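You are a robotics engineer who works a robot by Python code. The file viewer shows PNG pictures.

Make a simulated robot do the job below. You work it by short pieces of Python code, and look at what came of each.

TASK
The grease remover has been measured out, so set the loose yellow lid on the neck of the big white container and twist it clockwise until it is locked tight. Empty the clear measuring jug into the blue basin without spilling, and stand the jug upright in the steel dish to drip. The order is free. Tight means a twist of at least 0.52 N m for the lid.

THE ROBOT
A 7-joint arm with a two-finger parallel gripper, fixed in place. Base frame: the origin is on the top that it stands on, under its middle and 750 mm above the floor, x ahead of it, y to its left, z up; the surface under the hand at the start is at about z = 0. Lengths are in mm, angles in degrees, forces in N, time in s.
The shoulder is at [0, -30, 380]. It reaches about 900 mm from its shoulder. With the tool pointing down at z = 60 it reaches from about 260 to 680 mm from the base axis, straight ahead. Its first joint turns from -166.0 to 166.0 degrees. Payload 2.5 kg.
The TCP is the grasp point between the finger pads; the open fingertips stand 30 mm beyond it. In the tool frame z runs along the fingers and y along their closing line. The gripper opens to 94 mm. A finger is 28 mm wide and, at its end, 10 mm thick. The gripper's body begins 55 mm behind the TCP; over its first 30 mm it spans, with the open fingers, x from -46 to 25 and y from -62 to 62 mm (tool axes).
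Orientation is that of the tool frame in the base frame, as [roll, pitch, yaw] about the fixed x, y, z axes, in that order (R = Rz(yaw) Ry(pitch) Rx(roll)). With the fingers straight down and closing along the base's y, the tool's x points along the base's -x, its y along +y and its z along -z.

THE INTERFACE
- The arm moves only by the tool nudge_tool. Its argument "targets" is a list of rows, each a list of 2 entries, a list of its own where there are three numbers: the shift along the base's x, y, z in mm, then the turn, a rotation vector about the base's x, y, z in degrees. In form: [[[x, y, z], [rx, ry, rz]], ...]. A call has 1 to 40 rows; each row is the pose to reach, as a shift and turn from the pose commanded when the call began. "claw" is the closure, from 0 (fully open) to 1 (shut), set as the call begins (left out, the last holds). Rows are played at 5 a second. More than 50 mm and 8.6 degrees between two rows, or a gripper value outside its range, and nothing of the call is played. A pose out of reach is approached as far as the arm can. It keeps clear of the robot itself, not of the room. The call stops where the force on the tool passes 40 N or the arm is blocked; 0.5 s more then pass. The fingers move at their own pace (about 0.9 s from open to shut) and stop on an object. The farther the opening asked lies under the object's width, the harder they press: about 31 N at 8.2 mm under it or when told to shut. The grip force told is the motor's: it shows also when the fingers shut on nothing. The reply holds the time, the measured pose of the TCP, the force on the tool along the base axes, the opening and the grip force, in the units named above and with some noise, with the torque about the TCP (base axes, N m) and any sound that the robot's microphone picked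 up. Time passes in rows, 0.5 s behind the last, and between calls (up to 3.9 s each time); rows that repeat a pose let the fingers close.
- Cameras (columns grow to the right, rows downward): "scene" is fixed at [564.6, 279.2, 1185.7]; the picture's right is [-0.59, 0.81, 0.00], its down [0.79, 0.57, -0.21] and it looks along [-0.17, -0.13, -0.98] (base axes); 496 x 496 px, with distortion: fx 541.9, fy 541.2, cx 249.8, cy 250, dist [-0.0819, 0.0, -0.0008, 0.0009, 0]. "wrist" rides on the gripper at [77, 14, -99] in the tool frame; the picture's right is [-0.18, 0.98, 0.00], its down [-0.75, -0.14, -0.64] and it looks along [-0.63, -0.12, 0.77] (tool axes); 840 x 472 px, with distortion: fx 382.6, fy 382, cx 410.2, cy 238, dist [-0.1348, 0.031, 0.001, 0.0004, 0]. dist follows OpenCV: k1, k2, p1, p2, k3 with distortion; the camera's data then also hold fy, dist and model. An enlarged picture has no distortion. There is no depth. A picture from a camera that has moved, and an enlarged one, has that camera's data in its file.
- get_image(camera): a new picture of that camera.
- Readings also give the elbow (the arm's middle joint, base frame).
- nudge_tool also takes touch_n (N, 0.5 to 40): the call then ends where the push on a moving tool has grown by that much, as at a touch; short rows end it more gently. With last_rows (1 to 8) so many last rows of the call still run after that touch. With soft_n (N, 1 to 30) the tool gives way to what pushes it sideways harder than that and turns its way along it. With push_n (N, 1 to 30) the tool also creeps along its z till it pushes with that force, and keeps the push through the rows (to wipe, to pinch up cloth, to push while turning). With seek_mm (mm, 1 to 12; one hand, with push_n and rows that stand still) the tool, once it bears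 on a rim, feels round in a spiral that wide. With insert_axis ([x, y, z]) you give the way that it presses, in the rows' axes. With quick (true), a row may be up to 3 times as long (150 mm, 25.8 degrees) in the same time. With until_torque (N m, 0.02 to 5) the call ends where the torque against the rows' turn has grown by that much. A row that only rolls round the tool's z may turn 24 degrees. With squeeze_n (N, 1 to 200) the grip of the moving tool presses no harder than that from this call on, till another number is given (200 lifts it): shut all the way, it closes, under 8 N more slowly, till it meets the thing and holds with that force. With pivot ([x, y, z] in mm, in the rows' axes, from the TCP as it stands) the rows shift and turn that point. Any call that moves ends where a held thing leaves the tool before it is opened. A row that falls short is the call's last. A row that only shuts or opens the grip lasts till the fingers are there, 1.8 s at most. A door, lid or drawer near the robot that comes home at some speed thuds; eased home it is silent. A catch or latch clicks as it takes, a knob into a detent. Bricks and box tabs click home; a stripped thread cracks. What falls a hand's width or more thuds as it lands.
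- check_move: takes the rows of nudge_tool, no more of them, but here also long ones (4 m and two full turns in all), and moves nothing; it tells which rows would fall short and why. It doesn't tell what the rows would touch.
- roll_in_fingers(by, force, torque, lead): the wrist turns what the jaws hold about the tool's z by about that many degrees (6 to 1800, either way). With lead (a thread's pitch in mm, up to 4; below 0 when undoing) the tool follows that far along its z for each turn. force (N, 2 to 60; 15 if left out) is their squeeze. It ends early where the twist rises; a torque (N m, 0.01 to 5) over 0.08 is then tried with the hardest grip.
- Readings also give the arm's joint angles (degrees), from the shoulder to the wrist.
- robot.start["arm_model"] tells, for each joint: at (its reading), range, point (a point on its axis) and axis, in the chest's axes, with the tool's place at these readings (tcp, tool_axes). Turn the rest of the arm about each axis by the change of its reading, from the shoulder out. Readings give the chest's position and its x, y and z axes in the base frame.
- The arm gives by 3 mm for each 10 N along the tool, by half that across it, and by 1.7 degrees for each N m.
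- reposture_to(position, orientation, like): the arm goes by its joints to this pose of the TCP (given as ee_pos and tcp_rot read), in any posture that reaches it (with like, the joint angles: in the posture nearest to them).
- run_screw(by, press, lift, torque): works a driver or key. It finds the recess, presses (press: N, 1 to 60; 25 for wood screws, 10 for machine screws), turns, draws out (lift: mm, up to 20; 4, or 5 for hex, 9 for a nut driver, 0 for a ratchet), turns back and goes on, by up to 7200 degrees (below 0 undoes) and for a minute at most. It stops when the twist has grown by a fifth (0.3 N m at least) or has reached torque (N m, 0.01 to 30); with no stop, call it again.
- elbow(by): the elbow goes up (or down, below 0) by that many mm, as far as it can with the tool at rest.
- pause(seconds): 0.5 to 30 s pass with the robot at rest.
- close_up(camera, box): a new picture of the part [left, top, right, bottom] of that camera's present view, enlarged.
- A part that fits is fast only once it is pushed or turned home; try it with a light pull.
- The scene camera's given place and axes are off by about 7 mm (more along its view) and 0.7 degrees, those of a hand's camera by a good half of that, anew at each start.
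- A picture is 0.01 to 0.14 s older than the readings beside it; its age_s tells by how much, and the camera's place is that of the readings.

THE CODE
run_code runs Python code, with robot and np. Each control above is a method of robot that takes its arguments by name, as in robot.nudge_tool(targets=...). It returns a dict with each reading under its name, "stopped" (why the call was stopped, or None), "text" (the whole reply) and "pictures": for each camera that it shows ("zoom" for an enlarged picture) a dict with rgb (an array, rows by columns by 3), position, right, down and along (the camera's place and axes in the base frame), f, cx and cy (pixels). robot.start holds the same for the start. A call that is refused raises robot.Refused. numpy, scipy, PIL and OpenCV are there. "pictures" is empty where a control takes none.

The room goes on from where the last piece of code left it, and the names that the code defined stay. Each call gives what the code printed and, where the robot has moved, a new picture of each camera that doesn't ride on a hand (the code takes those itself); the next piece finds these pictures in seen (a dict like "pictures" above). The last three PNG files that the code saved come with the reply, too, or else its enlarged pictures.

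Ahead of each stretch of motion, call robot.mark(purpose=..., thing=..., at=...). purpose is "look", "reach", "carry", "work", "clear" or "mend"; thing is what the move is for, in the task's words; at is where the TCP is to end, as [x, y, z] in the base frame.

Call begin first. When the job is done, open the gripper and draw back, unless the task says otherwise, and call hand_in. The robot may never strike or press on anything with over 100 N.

Request:
begin()

```text
The code runs in /workdir/runs/start0.
clock: 0.0
ee_pos: [261.3, 354.7, 466.6]
tcp_rot: [180.0, 0.0, 180.0]
force: [-0.2, -0.5, 0.0]
moment: [0.02, 0.0, -0.02]
opening: 93.9
grasp_force: 0.2
joint angles: [-55.1, 16.9, 1.0, 88.1, -0.3, 75.0, 56.2]
elbow: [81.3, 89.4, 720.8]
chest position: [0.6, -0.3, 380.5]
chest axes: [[1.0, -0.0002, 0.0], [0.0002, 1.0, 0.0], [0.0, 0.0, 1.0]]
at 0 s; pictures: scene
```

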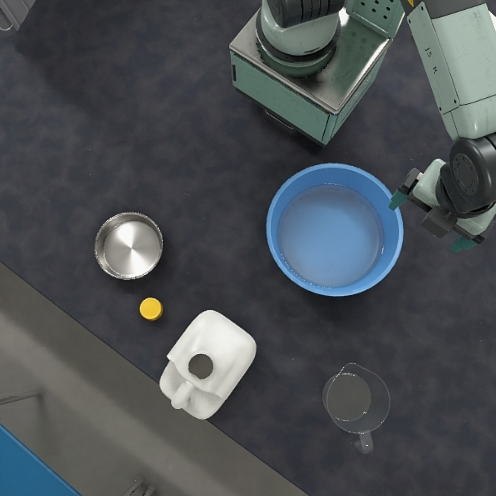

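```python
import cv2
from PIL import Image
print(robot.start.keys())
print(robot.start['arm_model'])
print({k:v for k,v in robot.start['pictures']['scene'].items() if k!='rgb'})
w=robot.get_image(camera='wrist')
print(w['text'])
W0=w['pictures']['wrist']
print({k:v for k,v in W0.items() if k!='rgb'})
Image.fromarray(W0['rgb']).save('w0.png')
z=robot.close_up(camera='scene',box=[300,345,420,465]); Zj=z['pictures']['zoom']
print({k:v for k,v in Zj.items() if k!='rgb'},Zj['rgb'].shape)
Image.fromarray(Zj['rgb']).save('zj.png')
z=robot.close_up(camera='scene',box=[125,285,270,430]); Zc=z['pictures']['zoom']
Image.fromarray(Zc['rgb']).save('zc.png')
```

```text
dict_keys(['stopped', 'text', 'clock', 'ee_pos', 'tcp_rot', 'force', 'moment', 'opening', 'grasp_force', 'joint angles', 'elbow', 'chest position', 'chest axes', 'pictures', 'arm_model'])
{'at': [-55.09, 16.92, 1.03, 88.09, -0.32, 74.97, 56.17], 'range': [[-164.0, 164.0], [-84.0, 118.0], [-147.0, 147.0], [2.0, 147.0], [-164.0, 164.0], [-115.0, 115.0], [-172.0, 172.0]], 'point': [[0.0, -30.0, -110.0], [0.0, -30.0, 0.0], [18.3, -3.8, 105.0], [80.8, 86.9, 339.0], [142.1, 178.1, 348.2], [260.8, 355.0, 291.1], [260.8, 355.0, 221.1]], 'axis': [[0.0, 0.0, -1.0], [-0.8201, 0.5723, 0.0], [0.1665, 0.2387, 0.9567], [-0.8297, 0.5581, 0.0052], [0.538, 0.8022, -0.2589], [-0.8305, 0.557, -0.0001], [0.0004, 0.0004, -1.0]], 'slides': [False, False, False, False, False, False, False], 'tcp': [260.8, 355.0, 86.1], 'tool_axes': [[-1.0, 0.0002, -0.0004], [0.0002, 1.0, 0.0004], [0.0004, 0.0004, -1.0]]}
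{'position': array([ 564.6,  279.2, 1185.7]), 'right': array([-0.5857,  0.8106,  0.    ]), 'down': array([ 0.7917,  0.5721, -0.2143]), 'along': array([-0.1737, -0.1255, -0.9768]), 'f': 541.9, 'cx': 249.8, 'cy': 250.0, 'fy': 541.2, 'dist': array([-0.0819,  0.    , -0.0008,  0.0009,  0.    ]), 'model': 'radial', 'age_s': 0.082}
taken
{'position': array([184.8, 367.9, 565.3]), 'right': array([1.850e-01, 9.827e-01, 2.000e-04]), 'down': array([ 0.7531, -0.1419,  0.6424]), 'along': array([ 0.6314, -0.1188, -0.7663]), 'f': 382.6, 'cx': 410.2, 'cy': 238.0, 'fy': 382.0, 'dist': array([-0.1348,  0.031 ,  0.001 ,  0.0004,  0.    ]), 'model': 'radial', 'age_s': 0.033}
{'position': array([ 564.6,  279.2, 1185.7]), 'right': array([-0.5857,  0.8106,  0.    ]), 'down': array([ 0.7917,  0.5721, -0.2143]), 'along': array([-0.1737, -0.1255, -0.9768]), 'f': 2154.8, 'cx': -198.0, 'cy': -379.7, 'age_s': 0.082} (496, 496, 3)
at 0 s; pictures: w0.png, zj.png, zc.png
```

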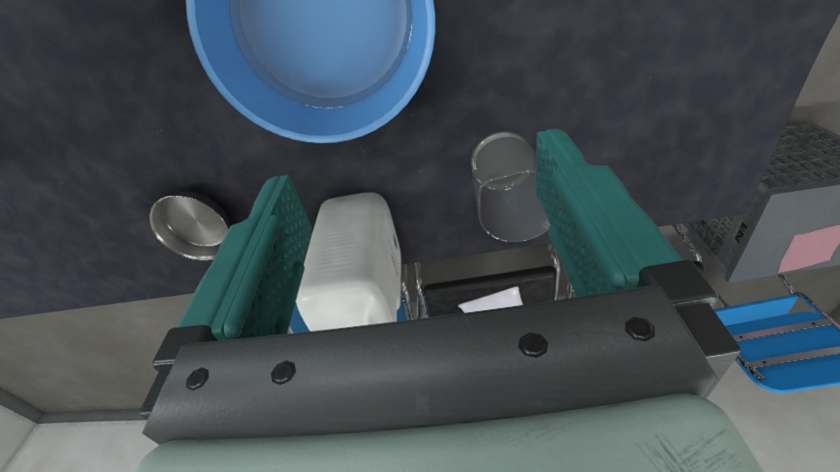

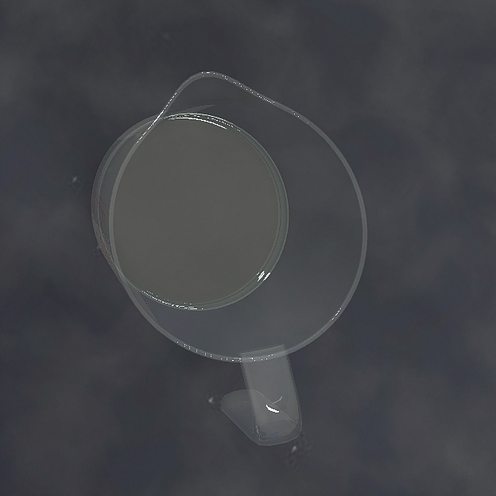

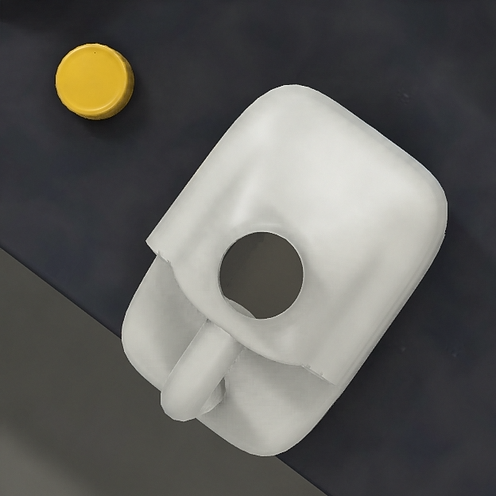

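```python
def zoom(cam,box,name=None):
    z=robot.close_up(camera=cam,box=box)['pictures']['zoom']
    if name: Image.fromarray(z['rgb']).save(name)
    return z
Wj=zoom('wrist',[440,110,600,260],'wj.png')
Wc=zoom('wrist',[270,170,440,340],'wc.png')
Wd=zoom('wrist',[130,170,260,280],'wd.png')
for z in (Wj,Wc,Wd): print({k:v for k,v in z.items() if k!='rgb'},z['rgb'].shape)
```

```text
{'position': array([184.8, 367.9, 565.3]), 'right': array([1.850e-01, 9.827e-01, 2.000e-04]), 'down': array([ 0.7531, -0.1419,  0.6424]), 'along': array([ 0.6314, -0.1188, -0.7663]), 'f': 1152.0, 'cx': 74.6, 'cy': 406.1, 'age_s': 0.033} (475, 840, 3)
{'position': array([184.8, 367.9, 565.3]), 'right': array([1.850e-01, 9.827e-01, 2.000e-04]), 'down': array([ 0.7531, -0.1419,  0.6424]), 'along': array([ 0.6314, -0.1188, -0.7663]), 'f': 1038.9, 'cx': 574.8, 'cy': 189.5, 'age_s': 0.033} (475, 840, 3)
{'position': array([184.8, 367.9, 565.3]), 'right': array([1.850e-01, 9.827e-01, 2.000e-04]), 'down': array([ 0.7531, -0.1419,  0.6424]), 'along': array([ 0.6314, -0.1188, -0.7663]), 'f': 1522.0, 'cx': 1329.4, 'cy': 294.6, 'age_s': 0.033} (475, 840, 3)
at 0 s; pictures: wj.png, wc.png, wd.png
```

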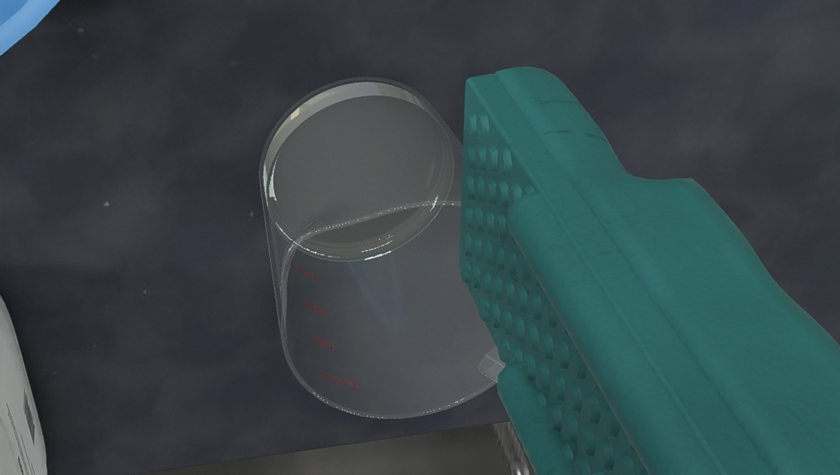

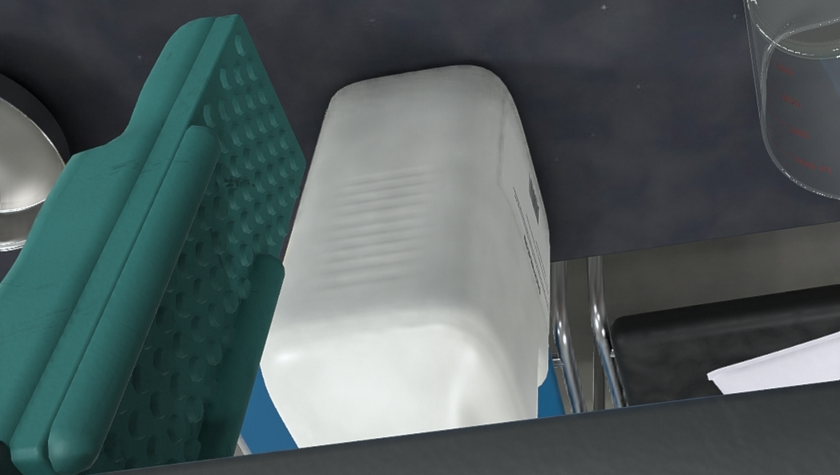

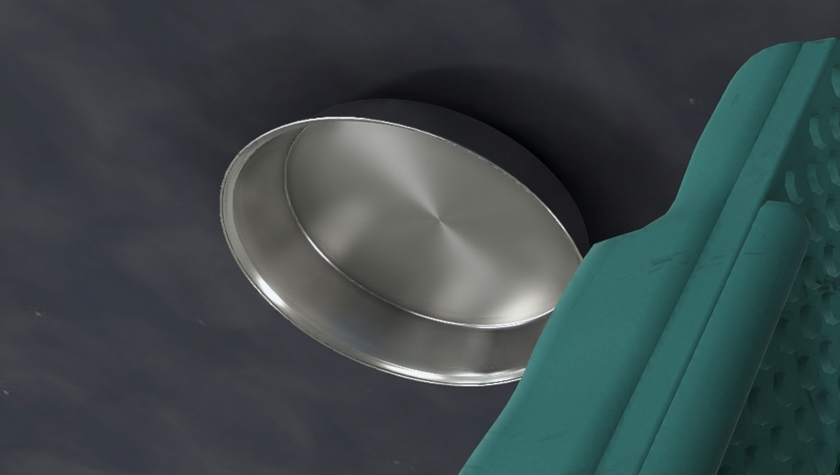

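```python
Zd=zoom('scene',[85,200,175,290],'zd.png')
Zl=zoom('scene',[121,278,181,338],'zl.png')
Zb=zoom('scene',[255,150,415,310],'zb.png')
for z in (Zd,Zl,Zb): print({k:v for k,v in z.items() if k!='rgb'},z['rgb'].shape)
```

```text
{'position': array([ 564.6,  279.2, 1185.7]), 'right': array([-0.5857,  0.8106,  0.    ]), 'down': array([ 0.7917,  0.5721, -0.2143]), 'along': array([-0.1737, -0.1255, -0.9768]), 'f': 2942.1, 'cx': 902.9, 'cy': 274.9, 'age_s': 0.082} (496, 496, 3)
{'position': array([ 564.6,  279.2, 1185.7]), 'right': array([-0.5857,  0.8106,  0.    ]), 'down': array([ 0.7917,  0.5721, -0.2143]), 'along': array([-0.1737, -0.1255, -0.9768]), 'f': 4413.2, 'cx': 1057.3, 'cy': -228.3, 'age_s': 0.082} (496, 496, 3)
{'position': array([ 564.6,  279.2, 1185.7]), 'right': array([-0.5857,  0.8106,  0.    ]), 'down': array([ 0.7917,  0.5721, -0.2143]), 'along': array([-0.1737, -0.1255, -0.9768]), 'f': 1662.1, 'cx': -15.8, 'cy': 309.9, 'age_s': 0.082} (496, 496, 3)
at 0 s; pictures: zd.png, zl.png, zb.png
```

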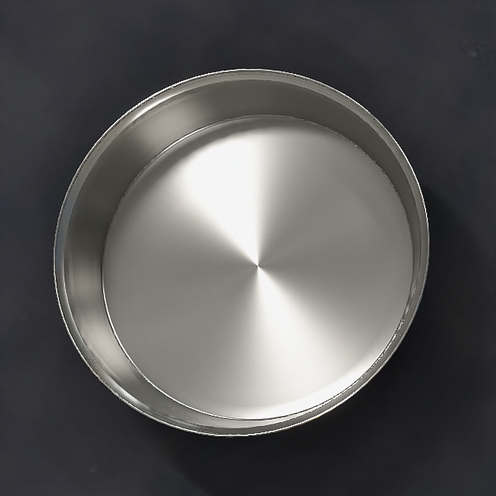

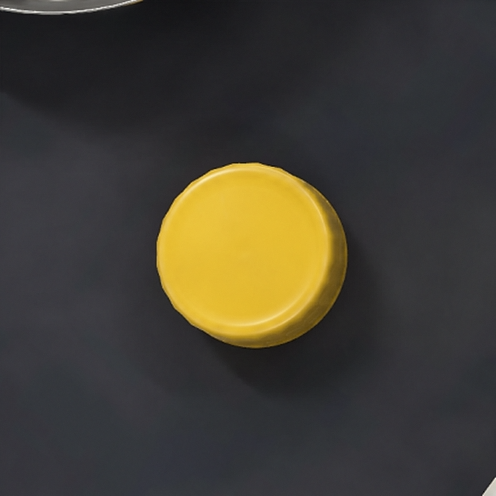

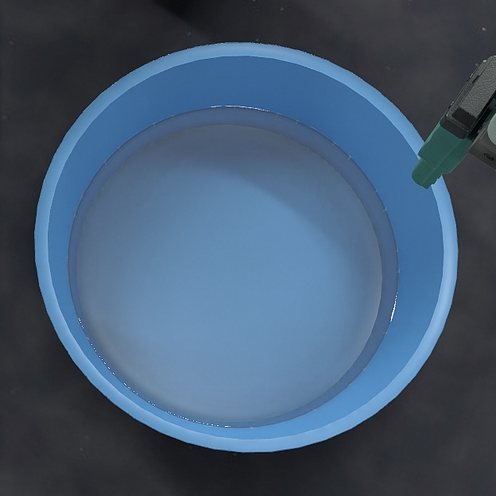

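```python
from scipy.spatial.transform import Rotation as Rot
from scipy.optimize import least_squares
np.set_printoptions(precision=2,suppress=True,linewidth=150)
def camR(p): 
    M=np.array([p['right'],p['down'],p['along']]).T
    u,s,vt=np.linalg.svd(M); return u@vt
def Kof(p): return np.array([[p['f'],0,p['cx']],[0,p.get('fy',p['f']),p['cy']],[0,0,1.]])
def ray(p,uv):
    uv=np.array(uv,float).reshape(-1,1,2)
    n=cv2.undistortPointsIter(uv,Kof(p),np.array(p.get('dist',np.zeros(5)),float),None,None,(3,50,1e-9)).reshape(-1,2)
    d=np.c_[n,np.ones(len(n))]@camR(p).T
    return d/np.linalg.norm(d,axis=1,keepdims=True)
def atz(p,uv,z):
    d=ray(p,uv);o=np.array(p['position']);return (o+d*((z-o[2])/d[:,2:3])).squeeze()
def proj(p,X):
    X=np.array(X,float).reshape(-1,3);c=(X-p['position'])@camR(p)
    uv,_=cv2.projectPoints(c,np.zeros(3),np.zeros(3),Kof(p),np.array(p.get('dist',np.zeros(5)),float));return uv.reshape(-1,2)
def tri(*pairs):
    A=np.zeros((3,3));b=np.zeros(3);L=[]
    for p,uv in pairs:
        d=ray(p,uv)[0];M=np.eye(3)-np.outer(d,d);A+=M;b+=M@p['position'];L.append((M,p['position']))
    X=np.linalg.solve(A,b);return X,[round(np.linalg.norm(M@(X-o)),2) for M,o in L]
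def circ(P):
    P=np.array(P)[:,:2];A=np.c_[2*P,np.ones(len(P))];s=np.linalg.lstsq(A,(P**2).sum(1),rcond=None)[0]
    r=np.sqrt(s[2]+s[0]**2+s[1]**2);return s[:2],round(r,2),round(np.std(np.linalg.norm(P-s[:2],axis=1)),2)
S0=robot.start['pictures']['scene']
print('dish centre',tri((Zd,[258,266]),(Wd,[440,220])))
print('spout',tri((Zj,[205,72]),(Wj,[295,241])))
rimS=[[110,220],[120,285],[160,335],[230,361],[300,346],[345,307],[367,235],[350,168],[310,122]]
rimW=[[283,350],[300,385],[340,410],[390,418],[440,411],[480,395],[460,203]]
for z in (100,120,130,140,150,160):
    print(z,circ(atz(Zj,rimS,z)),circ(atz(Wj,rimW,z)))
basS=[[35,240],[60,145],[130,72],[240,42],[350,72],[420,135],[457,250],[425,360],[350,425],[250,452],[140,425],[70,355]]
basW=[[187,10],[200,62],[240,112],[290,138],[330,143],[380,128],[420,85],[435,25]]
for z in (80,100,120,140):
    print(z,circ(atz(Zb,basS,z)),circ(atz(W0,basW,z)))
dS=[[54,255],[80,160],[150,95],[245,68],[340,92],[405,155],[430,250],[400,350],[330,413],[240,436],[140,410],[80,350]]
dW=[[220,205],[240,150],[330,116],[420,128],[500,167],[560,220],[520,381],[470,386],[380,371],[290,326],[240,268]]
for z in (20,40,50,60,80):
    print(z,circ(atz(Zd,dS,z)),circ(atz(Wd,dW,z)))
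print('lid',[ (z,circ(atz(Zl,[[157,250],[180,195],[243,163],[305,185],[335,250],[305,312],[245,338],[185,315]],z))) for z in (15,20,25)])
for z in (200,250,280,300): print('neck',z,circ(atz(Zc,[[219,275],[232,245],[262,231],[292,244],[305,275],[292,306],[262,320],[232,306]],z)))
```

```text
dish centre (array([506.68, -81.32,  39.46]), [np.float64(3.01), np.float64(3.01)])
spout (array([447.07, 417.47, 164.08]), [np.float64(7.66), np.float64(7.66)])
100 (array([492.38, 487.64]), np.float64(62.71), np.float64(0.67)) (array([543.4 , 471.24]), np.float64(65.61), np.float64(0.4))
120 (array([493.71, 483.8 ]), np.float64(61.55), np.float64(0.66)) (array([527.99, 466.8 ]), np.float64(62.79), np.float64(0.38))
130 (array([494.38, 481.88]), np.float64(60.98), np.float64(0.65)) (array([520.28, 464.58]), np.float64(61.38), np.float64(0.38))
140 (array([495.04, 479.96]), np.float64(60.4), np.float64(0.65)) (array([512.58, 462.36]), np.float64(59.97), np.float64(0.37))
150 (array([495.71, 478.04]), np.float64(59.82), np.float64(0.64)) (array([504.87, 460.14]), np.float64(58.56), np.float64(0.36))
160 (array([496.37, 476.13]), np.float64(59.24), np.float64(0.63)) (array([497.16, 457.92]), np.float64(57.15), np.float64(0.35))
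80 (array([223.79, 254.37]), np.float64(145.24), np.float64(0.99)) (array([248.24, 235.16]), np.float64(147.74), np.float64(0.58))
100 (array([229.96, 254.81]), np.float64(142.61), np.float64(0.98)) (array([245.63, 240.63]), np.float64(141.65), np.float64(0.56))
120 (array([236.12, 255.26]), np.float64(139.98), np.float64(0.96)) (array([243.01, 246.1 ]), np.float64(135.56), np.float64(0.53))
140 (array([242.28, 255.71]), np.float64(137.36), np.float64(0.94)) (array([240.4 , 251.57]), np.float64(129.47), np.float64(0.51))
20 (array([506.07, -94.35]), np.float64(76.69), np.float64(0.67)) (array([ 536.36, -127.92]), np.float64(79.78), np.float64(0.94))
40 (array([507.07, -87.94]), np.float64(75.38), np.float64(0.66)) (array([ 523.47, -109.73]), np.float64(76.86), np.float64(0.9))
50 (array([507.57, -84.73]), np.float64(74.72), np.float64(0.65)) (array([ 517.02, -100.64]), np.float64(75.39), np.float64(0.88))
60 (array([508.07, -81.53]), np.float64(74.06), np.float64(0.65)) (array([510.58, -91.55]), np.float64(73.93), np.float64(0.87))
80 (array([509.08, -75.12]), np.float64(72.75), np.float64(0.63)) (array([497.68, -73.36]), np.float64(71.0), np.float64(0.83))
lid [(15, (array([587.8 ,  30.37]), np.float64(23.26), np.float64(0.22))), (20, (array([587.7 ,  31.43]), np.float64(23.17), np.float64(0.22))), (25, (array([587.6 ,  32.49]), np.float64(23.07), np.float64(0.22)))]
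neck 200 (array([613.13, 206.89]), np.float64(22.72), np.float64(0.25))
neck 250 (array([610.67, 210.56]), np.float64(21.57), np.float64(0.24))
neck 280 (array([609.2 , 212.76]), np.float64(20.88), np.float64(0.23))
neck 300 (array([608.21, 214.22]), np.float64(20.42), np.float64(0.23))
at 0 s; pictures: none, as the robot has not moved
```

```python
Zg=zoom('scene',[380,150,496,266],'zg.png')
Zr=zoom('scene',[220,0,410,160],'zr.png')
Wb=zoom('wrist',[170,0,450,160],'wb.png')
tips=np.array([[261.3,354.7+s*52,436.6] for s in(-1,1)])
print(proj(Zg,tips),proj(S0,tips))
print(proj(Zr,[[0,-30,0],[0,-30,200],[0,-30,270]]))
print(proj(W0,[[261.3+sx*14,354.7+s*47,436.6] for s in(-1,1) for sx in (-1,1)]))
```

```text
[[ 23.11 235.19]
 [278.12 405.21]] [[385.52 204.39]
 [445.99 245.3 ]]
[[163.02 270.9 ]
 [178.19 146.94]
 [184.86  92.46]]
[[287.19 168.21]
 [311.49 224.12]
 [534.6  125.97]
 [534.08 190.19]]
at 0 s; pictures: zg.png, zr.png, wb.png
```

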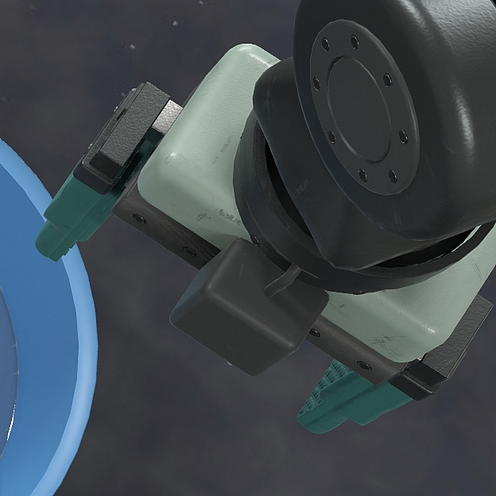

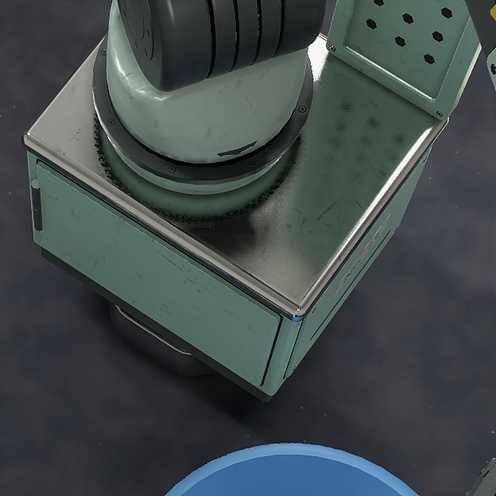

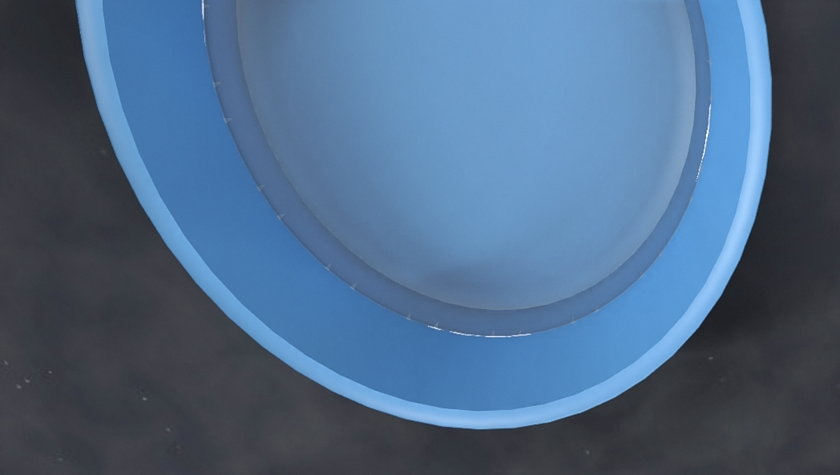

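```python
from scipy.ndimage import map_coordinates, gaussian_filter
print(atz(Zj,[75,180],0),atz(Wj,[252,214],0))
print(atz(Zc,[404,350],0),atz(Wj,[107,204],0))
print(atz(Zd,[258,266],2),atz(Wd,[440,220],2))
def edge_line(p,a,b,n=12,w=5):
    g=gaussian_filter(p['rgb'].astype(float),(0.7,0.7,0));a=np.array(a,float);b=np.array(b,float)
    t=(b-a)/np.linalg.norm(b-a);nn=np.array([-t[1],t[0]]);s=np.arange(-w,w,0.1);out=[]
    for k in np.linspace(0,1,n):
        c=a+(b-a)*k;v=0
        for e in(-2,-1,0,1,2):
            P=c+e*t+s[:,None]*nn
            v=v+np.stack([map_coordinates(g[...,i],[P[:,1],P[:,0]],order=3,mode='nearest') for i in range(3)],1)
        d=np.linalg.norm(np.gradient(v,axis=0),axis=1);out.append(c+s[d.argmax()]*nn)
    return np.array(out)
eS=np.r_[edge_line(S0,[8,268],[150,377],6),edge_line(S0,[218,428],[300,490],4)]
eW=np.r_[edge_line(W0,[10,317],[180,295],5),edge_line(W0,[430,259],[540,244],4),edge_line(W0,[695,221],[745,214],3)]
print(atz(S0,eS,0)[:,:2].T,atz(W0,eW,0)[:,:2].T)
```

```text
[516.07 423.66   0.  ] [530.6 404.3   0. ]
[607.41 292.75   0.  ] [509.22 325.32   0.  ]
[506.74 -90.54   2.  ] [ 528.14 -116.44    2.  ]
[[ 708.75  708.51  708.13  707.82  707.58  707.18  706.33  705.85  705.63  705.46]
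 [-292.45 -206.52 -122.9   -41.3    38.54  116.84  297.8   369.24  440.04  510.37]] [[ 725.47  723.53  722.41  720.96  720.05  712.51  716.52  714.61  712.33  710.32  725.74  711.16]
 [-865.89 -702.29 -549.1  -408.54 -280.99  309.38  383.8   457.4   530.39  847.71  908.28  956.2 ]]
at 0 s; pictures: none, as the robot has not moved
```

```python
def Rof(e): return Rot.from_euler('xyz',e,degrees=True).as_matrix()
R0=Rof(robot.start['tcp_rot'])
for p in (S0,Zj,Zc,Zd,Zl,Zb,Zg,Zr): p['cam']='s'
for p in (W0,Wj,Wc,Wd,Wb): p['cam']='w'
def corr(p,c):
    e=c[:6] if p['cam']=='s' else c[6:12]
    R=camR(p);q=dict(p);q['position']=p['position']+R@e[:3]
    R2=R@Rot.from_rotvec(np.radians(e[3:])).as_matrix()
    q['right'],q['down'],q['along']=R2.T;return q
def refine(p,pts,cen,w=4,mode='edge'):
    g=gaussian_filter(p['rgb'].astype(float),(0.8,0.8,0));out=[];s=np.arange(-w,w,0.1)
    for c in np.array(pts,float):
        nn=c-cen;nn/=np.linalg.norm(nn);P=c+s[:,None]*nn
        v=np.stack([map_coordinates(g[...,i],[P[:,1],P[:,0]],order=3,mode='nearest') for i in range(3)],1)
        d=-np.gradient(v,axis=0).sum(1) if mode=='edge' else (np.gradient(v,axis=0).sum(1) if mode=='rise' else v.sum(1))
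        out.append(P[d.argmax()])
    return np.array(out)
basS2=refine(Zb,basS,[245,247],6);basW2=refine(W0,basW,[315,10],4)
rimS2=refine(Zj,rimS,[238,232],5);rimW2=refine(Wj,rimW,[400,310],5)
dS2=refine(Zd,dS,[242,252],5);dW2=refine(Wd,dW,[400,250],4)
baseS=[[92,215],[100,170],[125,133],[103,258]]
baseW=[[260,170],[278,118],[315,88],[365,77],[410,87]]
circles={'basin':[(Zb,basS2),(W0,basW2)],'jug':[(Zj,rimS2),(Wj,rimW2)],'dish':[(Zd,dS2),(Wd,dW2)]}
init={'basin':[240,250,120,138],'jug':[500,470,150,59],'dish':[512,-95,50,74]}
def res(x):
    c=x[:12];r=[c[:2]/4,c[2:3]/7,c[3:6]/0.45,c[6:9]/2.5,c[9:12]/0.27]
    for i,k in enumerate(circles):
        v=x[12+4*i:16+4*i]
        for p,pts in circles[k]:
            r.append((np.linalg.norm(atz(corr(p,c),pts,v[2])[:,:2]-v[:2],axis=1)-v[3])/0.6)
    j=x[16:20];d=x[20:24];e=x[24:]
    r.append((atz(corr(Zd,c),[258,266],2)[:2]-d[:2])/0.6);r.append((atz(corr(Wd,c),[440,220],2)[:2]-d[:2])/1.2)
    for p,pts in ((Zj,baseS),(Wj,baseW)): r.append((np.linalg.norm(atz(corr(p,c),pts,1)[:,:2]-j[:2],axis=1)-e[0])/0.8)
    r.append((atz(corr(Zj,c),[75,180],0)-atz(corr(Wj,c),[252,214],0))[:2]/1)
    for p,pts,s in ((S0,eS,0.6),(W0,eW[[0,1,2,3,4,6,7,8]],1.5)):
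        P=atz(corr(p,c),pts,0);r.append((P[:,0]-e[1]-e[2]*P[:,1]/1000)/s)
    r.append(((proj(corr(Zg,c),tips)-[[48,250],[311,423]])/5).ravel())
    return np.concatenate(r)
x0=np.r_[np.zeros(12),sum(init.values(),[]),53,710,0]
sol=least_squares(res,x0,loss='soft_l1');x=sol.x;CAL=x[:12]
sd=np.sqrt(np.diag(np.linalg.inv(sol.jac.T@sol.jac)))
print(x[:12],sd[:12]);print(x[12:24].reshape(3,4),sd[12:24].reshape(3,4),x[24:]);print(res(x))
```

```text
[ -1.8   -5.37   4.57  -0.04  -0.47   0.18  -3.86  -7.21 -10.09   0.04   0.62   0.11] [3.23 3.85 7.54 0.24 0.2  0.3  2.2  3.61 2.82 0.17 0.24 0.23]
[[233.69 243.24 100.35 141.93]
 [497.76 466.1  146.78  59.66]
 [509.68 -99.    45.19  74.99]] [[2.7  2.46 1.74 0.93]
 [3.39 2.53 1.61 0.42]
 [4.31 4.52 1.14 0.54]] [ 49.75 709.72  -3.58]
[-0.45 -1.34  0.65 -0.1  -1.04  0.41 -1.55 -2.88 -4.04  0.14  2.29  0.4  -0.31 -0.27  0.32 -0.04  0.7  -0.25 -0.06 -0.4   0.17  0.    0.15  0.21
 -0.28 -0.08  0.29 -0.14 -0.03  0.05  0.08 -0.03 -0.06  0.31  0.09 -0.04 -0.2  -0.08 -0.07  0.14  0.27 -0.17 -0.1  -0.28  0.14  0.01  0.09 -0.06
 -0.62 -0.27 -0.23 -0.18 -0.05 -0.17 -0.16  0.08  0.28 -0.15 -0.26 -0.48 -0.53 -0.2   0.03  0.07  0.62  0.6   0.06  0.13  0.67  0.61  0.31 -1.12
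 -6.61  7.12 -9.08 -0.33 -0.97  0.34  1.05 -0.29  0.69  0.36 -0.89  0.   -1.67  0.04  0.07  0.26  0.21  0.26  0.42  0.3   0.13 -0.16 -0.04  0.16
  0.04 -0.49 -0.52 -0.83 -0.85 -0.1  -1.04 -2.23  0.51 -0.89 -0.38 -1.32]
at 0 s; pictures: none, as the robot has not moved
```

```python
dfS=[[102,270],[125,192],[180,137],[250,115],[320,126],[385,180],[140,372],[200,412],[250,420]]
dfW=[[285,175],[293,143],[305,235],[350,278],[420,315],[490,328],[540,318]]
dfS2=refine(Zd,dfS,[258,266],3,'peak');dfW2=refine(Wd,dfW,[440,220],3,'peak')
def res(x):
    c=x[:12];r=[c[:2]/4,c[2:3]/7,c[3:6]/0.45,c[6:9]/2.5,c[9:12]/0.27]
    for i,k in enumerate(circles):
        v=x[12+4*i:16+4*i]
        for p,pts in circles[k]:
            r.append((np.linalg.norm(atz(corr(p,c),pts,v[2])[:,:2]-v[:2],axis=1)-v[3])/0.6)
    j=x[16:20];d=x[20:24];e=x[24:]
    r.append((atz(corr(Zd,c),[258,266],e[0])[:2]-d[:2])/0.6);r.append((atz(corr(Wd,c),[440,220],e[0])[:2]-d[:2])/1.2)
    r.append((atz(corr(Zj,c),[75,180],e[3])-atz(corr(Wj,c),[252,214],e[3]))[:2]/1)
    for p,pts,s in ((S0,eS,0.6),(W0,eW[[0,1,2,3,4,6,7,8]],1.5)):
        P=atz(corr(p,c),pts,e[3]);r.append((P[:,0]-e[1]-e[2]*P[:,1]/1000)/s)
    r.append(((proj(corr(Zg,c),tips)-[[48,250],[311,423]])/5).ravel())
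    r.append([e[3]/30])
    return np.concatenate(r)
x0=np.r_[np.zeros(12),sum(init.values(),[]),3,710,0,0]
sol=least_squares(res,x0);x=sol.x;CAL=x[:12]
sd=np.sqrt(np.diag(np.linalg.inv(sol.jac.T@sol.jac)))
print(x[:12],sd[:12]);print(x[12:24].reshape(3,4),sd[12:24].reshape(3,4),x[24:],sd[24:]);print(res(x))
```

```text
[ 0.78 -5.66 12.24 -0.03 -0.53  0.33 -2.95 -2.44 -7.82  0.17  0.4   0.16] [2.94 2.9  5.74 0.21 0.2  0.22 1.43 2.41 1.67 0.16 0.17 0.18]
[[236.17 243.87 108.82 139.83]
 [496.71 462.85 153.94  58.78]
 [507.23 -94.14  54.23  73.92]] [[2.   1.91 5.28 1.26]
 [2.46 2.19 4.95 0.56]
 [3.35 4.75 5.98 0.72]] [ 24.68 705.1   -2.11   7.72] [6.31 4.74 3.93 6.66]
[ 0.2  -1.41  1.75 -0.06 -1.17  0.73 -1.18 -0.98 -3.13  0.61  1.5   0.57 -0.3  -0.19  0.42  0.02  0.65 -0.35 -0.18 -0.47  0.12 -0.04  0.09  0.15
 -0.35 -0.11  0.24 -0.19 -0.04  0.13  0.26  0.14 -0.2   0.25  0.15  0.13  0.03  0.14  0.09  0.23  0.27  0.    0.13 -0.13  0.09 -0.25 -0.3  -0.62
 -0.28  0.08  0.02 -0.09 -0.12 -0.34 -0.36 -0.1   0.16 -0.18 -0.16 -0.25 -0.31 -0.15 -0.09 -0.03  0.62  0.67 -0.37 -0.32  0.41  0.66  0.54 -0.01
  0.11  0.27  0.11 -2.41  0.38 -0.34 -0.07 -0.05  0.08  0.3   0.26  0.25  0.03  0.21  0.47  0.53 -0.02 -0.08 -0.4  -0.44  0.19 -0.74 -1.93  0.56
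 -1.24  0.31 -1.45  0.26]
at 0 s; pictures: none, as the robot has not moved
```

```python
AM=robot.start['arm_model'];CH=np.array([0.5,-0.3,380.5])
def fk(q):
    R=np.eye(3);t=np.zeros(3);pts=[]
    for i in range(7):
        a=np.array(AM['axis'][i]);a/=np.linalg.norm(a);p=np.array(AM['point'][i])
        pts.append(R@p+t+CH)
        Ri=Rot.from_rotvec(a*np.radians(q[i]-AM['at'][i])).as_matrix()
        t=R@(p-Ri@p)+t;R=R@Ri
    return R@np.array(AM['tcp'])+t+CH,R@np.array(AM['tool_axes']).T,np.array(pts)
RG=np.array(AM['range'])
def ik(P,R,q0,wq=0.02):
    q0=np.clip(q0,RG[:,0]+.1,RG[:,1]-.1)
    def f(q):
        p,r,_=fk(q);return np.r_[p-P,np.degrees(Rot.from_matrix(r@R.T).as_rotvec())*3,wq*(q-q0)]
    s=least_squares(f,q0,bounds=(RG[:,0],RG[:,1]));return s.x,np.linalg.norm(s.fun[:6])
cZj=corr(Zj,CAL)
JC=np.array([496.7,463.]);zr=154
print('spout',atz(cZj,[205,71],zr),'handle root',atz(cZj,[[241,353],[285,346]],zr-8),'handle end',atz(cZj,[[258,445],[301,436]],zr-15))
sp=atz(cZj,[205,71],zr)[:2]-JC;print(np.linalg.norm(sp),np.degrees(np.arctan2(sp[1],sp[0])))
h=atz(cZj,[[258,445],[301,436]],zr-15).mean(0)[:2]-JC;print(np.linalg.norm(h),np.degrees(np.arctan2(h[1],h[0])))
print(tri((cZj,[205,72]),(corr(Wj,CAL),[295,241])))
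CP=np.array(robot.start['ee_pos'],float);CR=R0.copy()
def row(P,R): return [list(map(float,np.array(P)-CP)),list(map(float,np.degrees(Rot.from_matrix(R@CR.T).as_rotvec())))]
def Rz(a): return Rot.from_euler('z',a,degrees=True).as_matrix()
def Rax(ax,a): return Rot.from_rotvec(np.array(ax)/np.linalg.norm(ax)*np.radians(a)).as_matrix()
JA=-133.5;u=Rz(JA)[:,0];v=Rz(JA)[:,1]
for side in (1,-1):
  for tilt in (0,10,20):
    for flip in (0,180):
        P=np.r_[JC,135]+side*57*v;R=Rax(v,tilt)@Rz(JA+180+flip)@R0
        print(side,tilt,flip,P,robot.check_move(targets=[row(P,R)])['text'][:250])
for tilt in (30,40,50):
    P=np.r_[JC,135]-88*u;R=Rax(v,tilt)@Rz(JA+180)@R0
    print('handle',tilt,robot.check_move(targets=[row(P,R)])['text'][:250])
```

```text
spout [447.21 412.69 154.  ] handle root [[541.61 496.01 146.  ]
 [527.43 510.55 146.  ]] handle end [[570.31 525.51 139.  ]
 [555.71 539.2  139.  ]]
70.57095199278601 -134.53282977197432
95.95086563689026 46.28794126981676
(array([447.55, 413.25, 153.64]), [np.float64(0.26), np.float64(0.26)])
1 0 0 [538.05 423.76 135.  ] would fall short: row 1 (row 1: the arm is stretched; short by 16.0 mm and 2.0 degrees; no clear posture reaches the last pose from here; it does with the tool turned by [22.0, -21.0, 0.0] degrees about the base axes)
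1 0 180 [538.05 423.76 135.  ] would fall short: row 1 (row 1: the arm is stretched; short by 16.0 mm and 5.0 degrees; no clear posture reaches the last pose from here; it does with the tool turned by [22.0, -21.0, 0.0] degrees about the base axes)
1 10 0 [538.05 423.76 135.  ] every row is in reach
1 10 180 [538.05 423.76 135.  ] every row is in reach
1 20 0 [538.05 423.76 135.  ] every row is in reach
1 20 180 [538.05 423.76 135.  ] every row is in reach
-1 0 0 [455.35 502.24 135.  ] would fall short: row 1 (row 1: the arm is stretched; short by 10.0 mm and 1.0 degrees; no clear posture reaches the last pose from here; it does with the tool turned by [30.0, 1.0, 0.0] degrees about the base axes)
-1 0 180 [455.35 502.24 135.  ] would fall short: row 1 (row 1: joint 7 at its end (1 is at the shoulder); short by 13.0 mm and 4.0 degrees; no clear posture reaches the last pose from here; it does with the tool turned by [30.0, 1.0, 0.0] degrees about the base axes)
-1 10 0 [455.35 502.24 135.  ] every row is in reach
-1 10 180 [455.35 502.24 135.  ] every row is in reach
-1 20 0 [455.35 502.24 135.  ] every row is in reach
-1 20 180 [455.35 502.24 135.  ] every row is in reach
handle 30 every row is in reach
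handle 40 every row is in reach
handle 50 every row is in reach
at 0 s; pictures: scene
```

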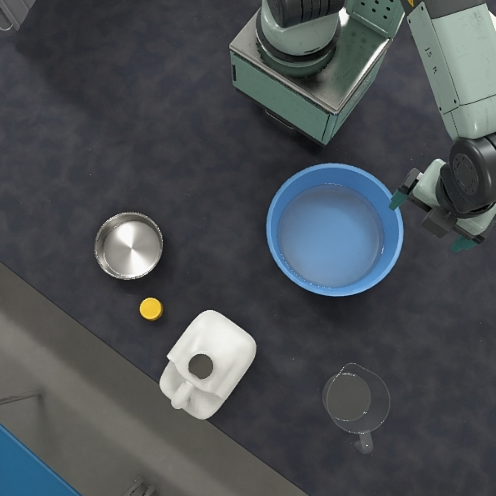

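```python
HJ=150.;LIP=np.array([70.5,0,HJ]);BC=np.array([236.,244.])
def grasp(alpha,tilt,flip,depth=15,r=57):
    # in jug frame (x=spout). alpha signed angle from spout
    n=Rz(alpha)[:,0];s=np.sign(alpha)
    P=n*r+[0,0,HJ-depth]
    R=Rz(alpha-90*s)@Rax([0,1,0],tilt)@Rz(180+flip)@R0
    return P,R
def jugpose(lip,az,phi):
    R=Rz(az)@Rax([0,1,0],phi);return np.array(lip)-R@LIP,R
q00=np.array(robot.start['joint angles'])
for alpha,tilt,flip,j7 in ((75,5,180,160),(-75,5,180,160),(75,5,180,-160),(-75,5,180,-160),(90,9,0,0)):
    gP,gR=grasp(alpha,tilt,flip)
    P=np.r_[JC,0]+Rz(JA)@gP;R=Rz(JA)@gR
    qg,e=ik(P,R,np.r_[-45,70,0,30,0,75,j7]);print('grasp',alpha,tilt,flip,qg,round(e,1))
    if e>1: continue
    for daz in (-90,-60,-40,40,60,90):
        az=JA+daz;q=qg.copy();lip0=np.r_[JC,0]+Rz(JA)@LIP;lip1=np.r_[BC-Rz(az)[:2,0]*30,200];em=0
        for s in np.linspace(0,1,8)[1:]:
            o,Rj=jugpose(lip0+(lip1-lip0)*s+[0,0,120*np.sin(np.pi*s)],JA+daz*s,50*s*s);q,e=ik(o+Rj@gP,Rj@gR,q);em=max(em,e)
        for phi in (60,70,80,90,100,108):
            o,Rj=jugpose(lip1,az,phi);q,e=ik(o+Rj@gP,Rj@gR,q);em=max(em,e)
        pts=fk(q)[2];print('   ',daz,q.round(),round(em,1),'elbow',pts[3].round(),'wrist',pts[5].round())
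```

```text
grasp 75 5 180 [-54.69  80.36 -47.85  41.22  50.99  66.99 172.  ] 0.1
    -90 [-121.   85.  -49.  120.  149.  -72.  162.] 34.7 elbow [-166.  297.  387.] wrist [ 84. 319. 178.]
    -60 [-141.  107.  -57.  134.  147.  -36.  172.] 0.0 elbow [-249.  209.  257.] wrist [ 67. 233. 178.]
    -40 [ -35.   51.   33.  147.   52. -115.  172.] 108.8 elbow [238. 159. 587.] wrist [103. 204. 293.]
    40 [-18.  65.   4. 130. 108. 115.  -2.] 0.0 elbow [331.  77. 500.] wrist [276.  79. 178.]
    60 [-24.  65.  -2. 120.  96. 115.  10.] 0.0 elbow [318. 108. 504.] wrist [330. 103. 178.]
    90 [-25.  66.   2. 105.  75. 113.  25.] 0.0 elbow [316. 121. 493.] wrist [388. 169. 178.]
grasp -75 5 180 [-49.13  73.29  -0.15  43.11   1.42  58.74 166.9 ] 0.0
    -90 [-111.   88.  -54.  102.  143.  -75.  125.] 35.8 elbow [-100.  323.  372.] wrist [153. 392. 178.]
    -60 [-125.   92.  -55.  117.  126.  -54.  149.] 16.7 elbow [-185.  285.  347.] wrist [ 90. 331. 178.]
    -40 [ -77.   63.    1.  127.   75. -115.  172.] 13.2 elbow [ 78. 304. 512.] wrist [ 68. 284. 187.]
    40 [ 44. 116.  52. 143. -95. -30. 121.] 21.6 elbow [ 251. -231.  202.] wrist [176.  86. 178.]
    60 [ 50. 118.  59. 137.  17.  25.  20.] 0.1 elbow [ 225. -252.  192.] wrist [234.  75. 178.]
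    90 [ 40. 109.  66. 123.   5.  57.  47.] 0.0 elbow [ 284. -222.  245.] wrist [319.  96. 178.]
grasp 75 5 180 [ -40.17   74.19    0.82   41.14   -1.81   59.75 -170.3 ] 0.0
    -90 [-134.  105.  -64.  120.   -9.   63.  -44.] 0.0 elbow [-219.  244.  273.] wrist [ 84. 319. 178.]
    -60 [-149.  118.  -61.  134.   -7.   31.  -33.] 0.0 elbow [-251.  161.  193.] wrist [ 67. 233. 178.]
    -40 [-127.   95.  -45.  142.   96.  -53. -129.] 15.8 elbow [-196.  275.  320.] wrist [ 81. 176. 178.]
    40 [ -22.   62.   -1.  130.  -70. -115. -172.] 20.7 elbow [318.  95. 518.] wrist [290.  78. 193.]
    60 [  31.   95.   57.  120. -123.  -48. -154.] 4.7 elbow [ 329. -187.  327.] wrist [330. 103. 178.]
    90 [  15.   89.   54.  105. -141.  -70. -128.] 28.4 elbow [362. -96. 367.] wrist [388. 169. 178.]
grasp -75 5 180 [ -31.7    82.99   59.23   43.24  -62.74   70.02 -172.  ] 0.2
    -90 [-72.  67.  -2. 102. -72. 115. -27.] 0.0 elbow [112. 303. 489.] wrist [153. 392. 178.]
    -60 [-74.  65.   2. 117. -92. 115. -13.] 0.0 elbow [ 95. 303. 503.] wrist [ 90. 331. 178.]
    -40 [ -79.   65.   -2.  128. -104.  115.   -2.] 0.0 elbow [ 68. 310. 503.] wrist [ 70. 276. 178.]
    40 [  52.  118.   61.  141. -153.  -12. -172.] 41.2 elbow [ 219. -259.  193.] wrist [225.  67. 202.]
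    60 [  47.  113.   58.  137. -151.  -27. -172.] 0.0 elbow [ 246. -249.  217.] wrist [234.  75. 178.]
    90 [  26.   88.   50.  123. -148.  -66. -164.] 30.5 elbow [ 342. -165.  372.] wrist [319.  96. 178.]
grasp 90 9 0 [-39.54  74.62   1.08  40.55   0.01  55.91  -6.76] 0.0
    -90 [-138.  112.  -68.  121.   -5.   63.  113.] 0.0 elbow [-227.  217.  232.] wrist [ 81. 313. 179.]
    -60 [-149.  118.  -61.  135.  -15.   32.  139.] 0.0 elbow [-252.  159.  193.] wrist [ 67. 226. 179.]
    -40 [-122.   92.  -42.  142.   95.  -64.   38.] 18.7 elbow [-172.  292.  341.] wrist [ 83. 169. 179.]
    40 [  41.  106.   60.  129. -109.  -40.  -14.] 0.0 elbow [ 283. -234.  264.] wrist [283.  81. 179.]
    60 [  41.  118.   73.  119.   19.   35. -136.] 0.0 elbow [ 264. -211.  199.] wrist [336. 107. 179.]
    90 [  24.  110.   75.  104.   14.   62. -118.] 0.0 elbow [ 325. -138.  245.] wrist [391. 175. 179.]
at 0 s; pictures: none, as the robot has not moved
```

```python
DC=np.array([507.5,-94.])
print('pedestal',atz(corr(Zr,CAL),[[298,313],[23,138],[447,118]],245))
for alpha,tilt in ((-65,0),(-70,2)):
  gP,gR=grasp(alpha,tilt,180,depth=20)
  Pg=np.r_[JC,0]+Rz(JA)@gP;Rg=Rz(JA)@gR
  for daz in (60,80,100,120):
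    az=JA+daz;d=Rz(az)[:2,0];out=np.array([0.65,0.76])
    poses=[(Pg+[0,0,90],Rg),(Pg,Rg),(Pg+[-5,-5,60],Rg)]
    L=BC-d*15+out*30
    lip0=np.r_[JC,0]+Rz(JA)@LIP
    for lip,a,phi in [(np.r_[(lip0[:2]+L)/2,290],JA+daz/2,10),(np.r_[L,260],az,35),(np.r_[L,200],az,60),(np.r_[L,170],az,75),(np.r_[L,170],az,90),(np.r_[L,185],az,100),(np.r_[L,195],az,108),(np.r_[L,190],az,80),(np.r_[L,260],az,40),(np.r_[L,300]+[80,-80,0],az,10)]:
        o,Rj=jugpose(lip,a,phi);poses.append((o+Rj@gP,Rj@gR))
    for z in (100,0): poses.append((np.r_[DC,z]+Rz(az)@gP,Rz(az)@gR))
    r=robot.check_move(targets=[row(*p) for p in poses])
    print(alpha,daz,r['text'][:300])
    q=np.r_[-49,70,0,45,0,60,157]
    for i,p in enumerate(poses):
        q[2]*=0.3
        q,e=ik(*p,q)
        if i in(1,5,9,14): print('     ',i,q.round(),round(e,1),fk(q)[2][5].round())
print(r.keys())
```

```text
pedestal [[  90.82  126.23  245.  ]
 [  91.51 -121.37  245.  ]
 [-106.24  129.22  245.  ]]
-65 60 every row is in reach
      1 [-49.  76.  -0.  37.   0.  66. 158.] 0.0 [443. 481. 335.]
      5 [ 20.  64.  63. 142. -37. -11. 104.] 0.0 [241. 135. 333.]
      9 [  14.   77.   35.  134. -102.  -68.  139.] 0.0 [256.  84. 182.]
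      14 [ 30.  49.  23. 106. -34.  32.  65.] 0.0 [ 465. -132.  335.]
-65 80 every row is in reach
      1 [-49.  76.  -0.  37.   0.  66. 158.] 0.0 [443. 481. 335.]
      5 [ 25.  72.  69. 135. -14.  18.  69.] 0.0 [287. 138. 333.]
      9 [ 38. 106.  64. 123.  13.  46.  26.] 0.0 [318.  95. 182.]
      14 [ 15.  48.   2. 102.  -4.  30.  18.] 0.0 [ 480. -144.  335.]
-65 100 every row is in reach
      1 [-49.  76.  -0.  37.   0.  66. 158.] 0.0 [443. 481. 335.]
      5 [ 19.  64.  61. 126.   3.  40.  41.] 0.0 [329. 156. 333.]
      9 [  8.  74.  36. 112.  41.  85.   0.] 0.0 [373. 127. 182.]
      14 [ 10.  50.  -5.  97.   6.  33. -10.] 0.0 [ 499. -150.  335.]
-65 120 every row is in reach
      1 [-49.  76.  -0.  37.   0.  66. 158.] 0.0 [443. 481. 335.]
      5 [  4.  54.  46. 117.  11.  61.  21.] 0.0 [362. 188. 333.]
      9 [-13.  69.  17. 100.  38. 109.  -4.] 0.0 [414. 176. 182.]
      14 [ 10.  52.  -5.  92.   7.  36. -30.] 0.0 [ 519. -150.  335.]
-70 60 every row is in reach
      1 [-49.  76.  -0.  39.   1.  64. 162.] 0.0 [442. 479. 335.]
      5 [ 21.  66.  65. 142. -36. -10. 107.] 0.0 [242. 134. 331.]
      9 [ 48. 118.  63. 133.  13.  24.  21.] 0.0 [256.  85. 180.]
      14 [ 14.  47.   2. 105.   0.  29.  41.] 0.0 [ 466. -134.  335.]
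-70 80 every row is in reach
      1 [-49.  76.  -0.  39.   1.  64. 162.] 0.0 [442. 479. 335.]
      5 [ 26.  73.  70. 135. -13.  19.  72.] 0.0 [288. 138. 331.]
      9 [ 38. 105.  63. 123.  15.  48.  29.] 0.0 [318.  96. 180.]
      14 [ 15.  48.   2. 101.  -2.  32.  21.] 0.0 [ 482. -145.  335.]
-70 100 every row is in reach
      1 [-49.  76.  -0.  39.   1.  64. 162.] 0.0 [442. 479. 335.]
      5 [ 19.  64.  61. 126.   5.  42.  45.] 0.0 [330. 156. 331.]
      9 [  6.  74.  34. 111.  42.  87.   4.] 0.0 [373. 128. 180.]
      14 [10. 50. -5. 96.  7. 36. -6.] 0.0 [ 501. -151.  335.]
-70 120 every row is in reach
      1 [-49.  76.  -0.  39.   1.  64. 162.] 0.0 [442. 479. 335.]
      5 [  4.  54.  45. 117.  12.  63.  25.] 0.0 [363. 188. 331.]
      9 [-13.  69.  17. 100.  38. 111.   1.] 0.0 [413. 176. 180.]
      14 [  9.  53.  -6.  91.   6.  38. -24.] 0.0 [ 521. -150.  335.]
dict_keys(['stopped', 'text', 'every row is in reach', 'pictures'])
at 0 s; pictures: scene
```

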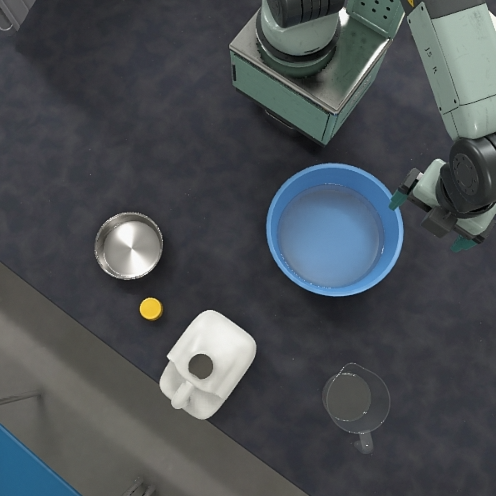

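```python
from scipy.interpolate import CubicSpline, PchipInterpolator
print('container near base',atz(corr(Wc,CAL),[[340,90],[410,72],[480,66]],0))
def sample(fn,vmax=36,wmax=7.5,ramp=3):
    ss=np.linspace(0,1,400);ps=[fn(s) for s in ss]
    c=[0]
    for a,b in zip(ps[:-1],ps[1:]):
        c.append(c[-1]+1e-9+((np.linalg.norm(b[0]-a[0])/vmax)**4+(np.degrees(Rot.from_matrix(b[1]@a[1].T).magnitude())/wmax)**4)**.25)
    c=np.array(c);n=1
    while True:
        k=np.arange(n);w=np.minimum(1,np.minimum(k+1,n-k)/(ramp+1.))
        if w.sum()>=c[-1]: break
        n+=1
    return [fn(s) for s in np.interp(np.cumsum(w)/w.sum()*c[-1],c,ss)]
LAST=None
def show(r):
    print({k:r.get(k) for k in('clock','stopped','ee_pos','tcp_rot','force','moment','opening','grasp_force','joint angles')})
    ex=[l for l in r['text'].split('\n') if not l.split(':')[0] in('clock','ee_pos','tcp_rot','force','moment','opening','grasp_force','joint angles','elbow','chest position','chest axes')]
    if ex: print(ex)
def play(poses,**kw):
    global CP,CR,LAST
    r=robot.nudge_tool(targets=[row(*p) for p in poses],**kw);LAST=r
    if r['stopped'] or 'push_n' in kw or 'soft_n' in kw: CP=np.array(r['ee_pos'],float);CR=Rof(r['tcp_rot'])
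    else: CP,CR=np.array(poses[-1][0],float),poses[-1][1].copy()
    show(r);return r
def bez(pts,s):
    p=np.array(pts,float)
    while len(p)>1:p=p[:-1]*(1-s)+p[1:]*s
    return p[0]
def slerp(A,B,s): return Rot.from_rotvec(Rot.from_matrix(B@A.T).as_rotvec()*s).as_matrix()@A
def wrist(name=None):
    p=robot.get_image(camera='wrist')['pictures']['wrist'];p['cam']='w'
    if name: Image.fromarray(p['rgb']).save(name)
    return p
def zoom(cam,box,name=None):
    z=robot.close_up(camera=cam,box=[int(b) for b in box])['pictures']['zoom'];z['cam']=cam[0]
    if name: Image.fromarray(z['rgb']).save(name)
    return z
gP,gR=grasp(-66,0,180,depth=20)
Pg=np.r_[JC,0]+Rz(JA)@gP;Rg=Rz(JA)@gR
Ph=Pg+[-6,-6,100]
P0,Rs=CP.copy(),CR.copy()
ps=sample(lambda s:(bez([P0,Ph+[-15,-15,110],Ph],s),slerp(Rs,Rg,s)))
print(len(ps),robot.check_move(targets=[row(*p) for p in ps])['text'])
robot.mark(purpose='reach',thing='clear measuring jug',at=list(map(float,Pg)))
r=play(ps,claw=0.35)
print(r['pictures'].keys())
W1=wrist('w1.png')
```

```text
container near base [[531.84 147.11   0.  ]
 [526.86 196.41   0.  ]
 [530.9  242.28   0.  ]]
19 every row is in reach
{'clock': 4.3, 'stopped': None, 'ee_pos': [437.2, 477.8, 229.0], 'tcp_rot': [179.9, 0.3, 70.6], 'force': [-0.4, -0.2, 0.8], 'moment': [0.01, -0.01, 0.01], 'opening': 61.1, 'grasp_force': 0.1, 'joint angles': [-55.4, 66.9, -18.6, 41.2, 17.6, 73.9, 152.3]}
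["joints allow a turn about the tool's z of: [20.0, -340.0]"]
dict_keys([])
at 4 s; pictures: scene, w1.png
```

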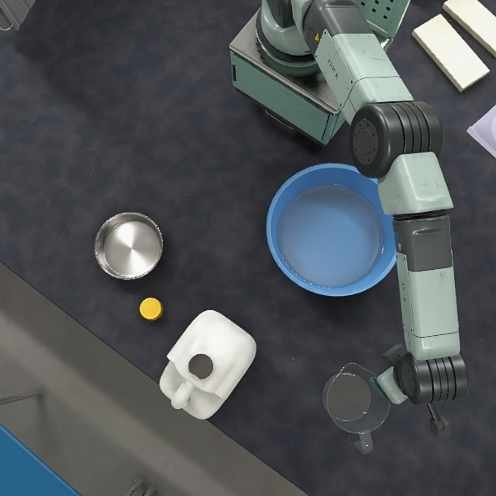

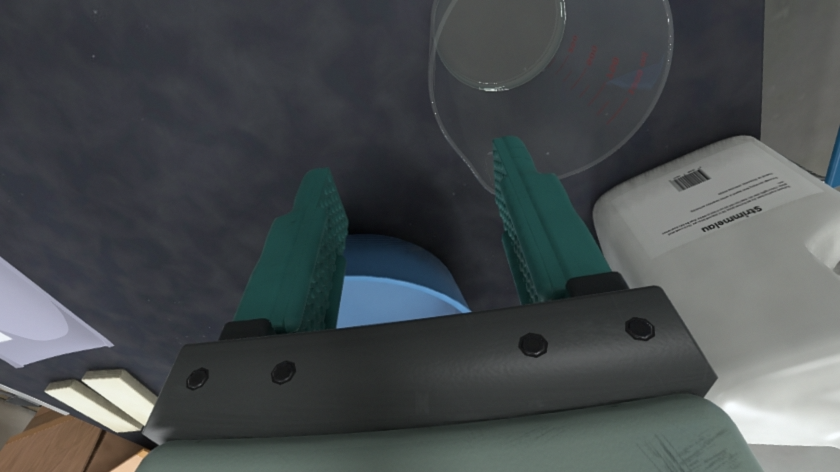

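```python
print(CP,{k:v for k,v in W1.items() if k!='rgb'})
W1j=zoom('wrist',[400,0,700,200],'w1j.png')
W1b=zoom('wrist',[320,210,500,340],'w1b.png')
def overlay(p,curves,name,sc=1):
    im=cv2.resize(p['rgb'],None,fx=sc,fy=sc,interpolation=cv2.INTER_CUBIC).copy()
    for i,C in enumerate(curves):
        for uv in proj(p,C):
            if np.all(np.abs(uv)<3000): cv2.circle(im,tuple(int(round((a+.5)*sc-.5)) for a in uv),1,[(255,0,0),(0,255,0),(255,255,0),(0,255,255)][i%4],-1)
    Image.fromarray(im).save(name)
def ring(x,y,z,r,n=48):
    a=np.linspace(0,2*np.pi,n,endpoint=False);return np.c_[x+r*np.cos(a),y+r*np.sin(a),np.full(n,z)]
overlay(W1,[ring(*JC,150,59),ring(*JC,0,52),ring(*BC,105,141)],'o.png',2)
```

```text
[436.97 476.03 230.  ] {'position': array([476.3, 544.7, 327.8]), 'right': array([ 0.86, -0.5 ,  0.  ]), 'down': array([-0.38, -0.66,  0.65]), 'along': array([-0.32, -0.56, -0.76]), 'f': 382.6, 'cx': 410.2, 'cy': 238.0, 'fy': 382.0, 'dist': array([-0.13,  0.03,  0.  ,  0.  ,  0.  ]), 'model': 'radial', 'age_s': 0.021, 'cam': 'w'}
at 4 s; pictures: w1j.png, w1b.png, o.png
```

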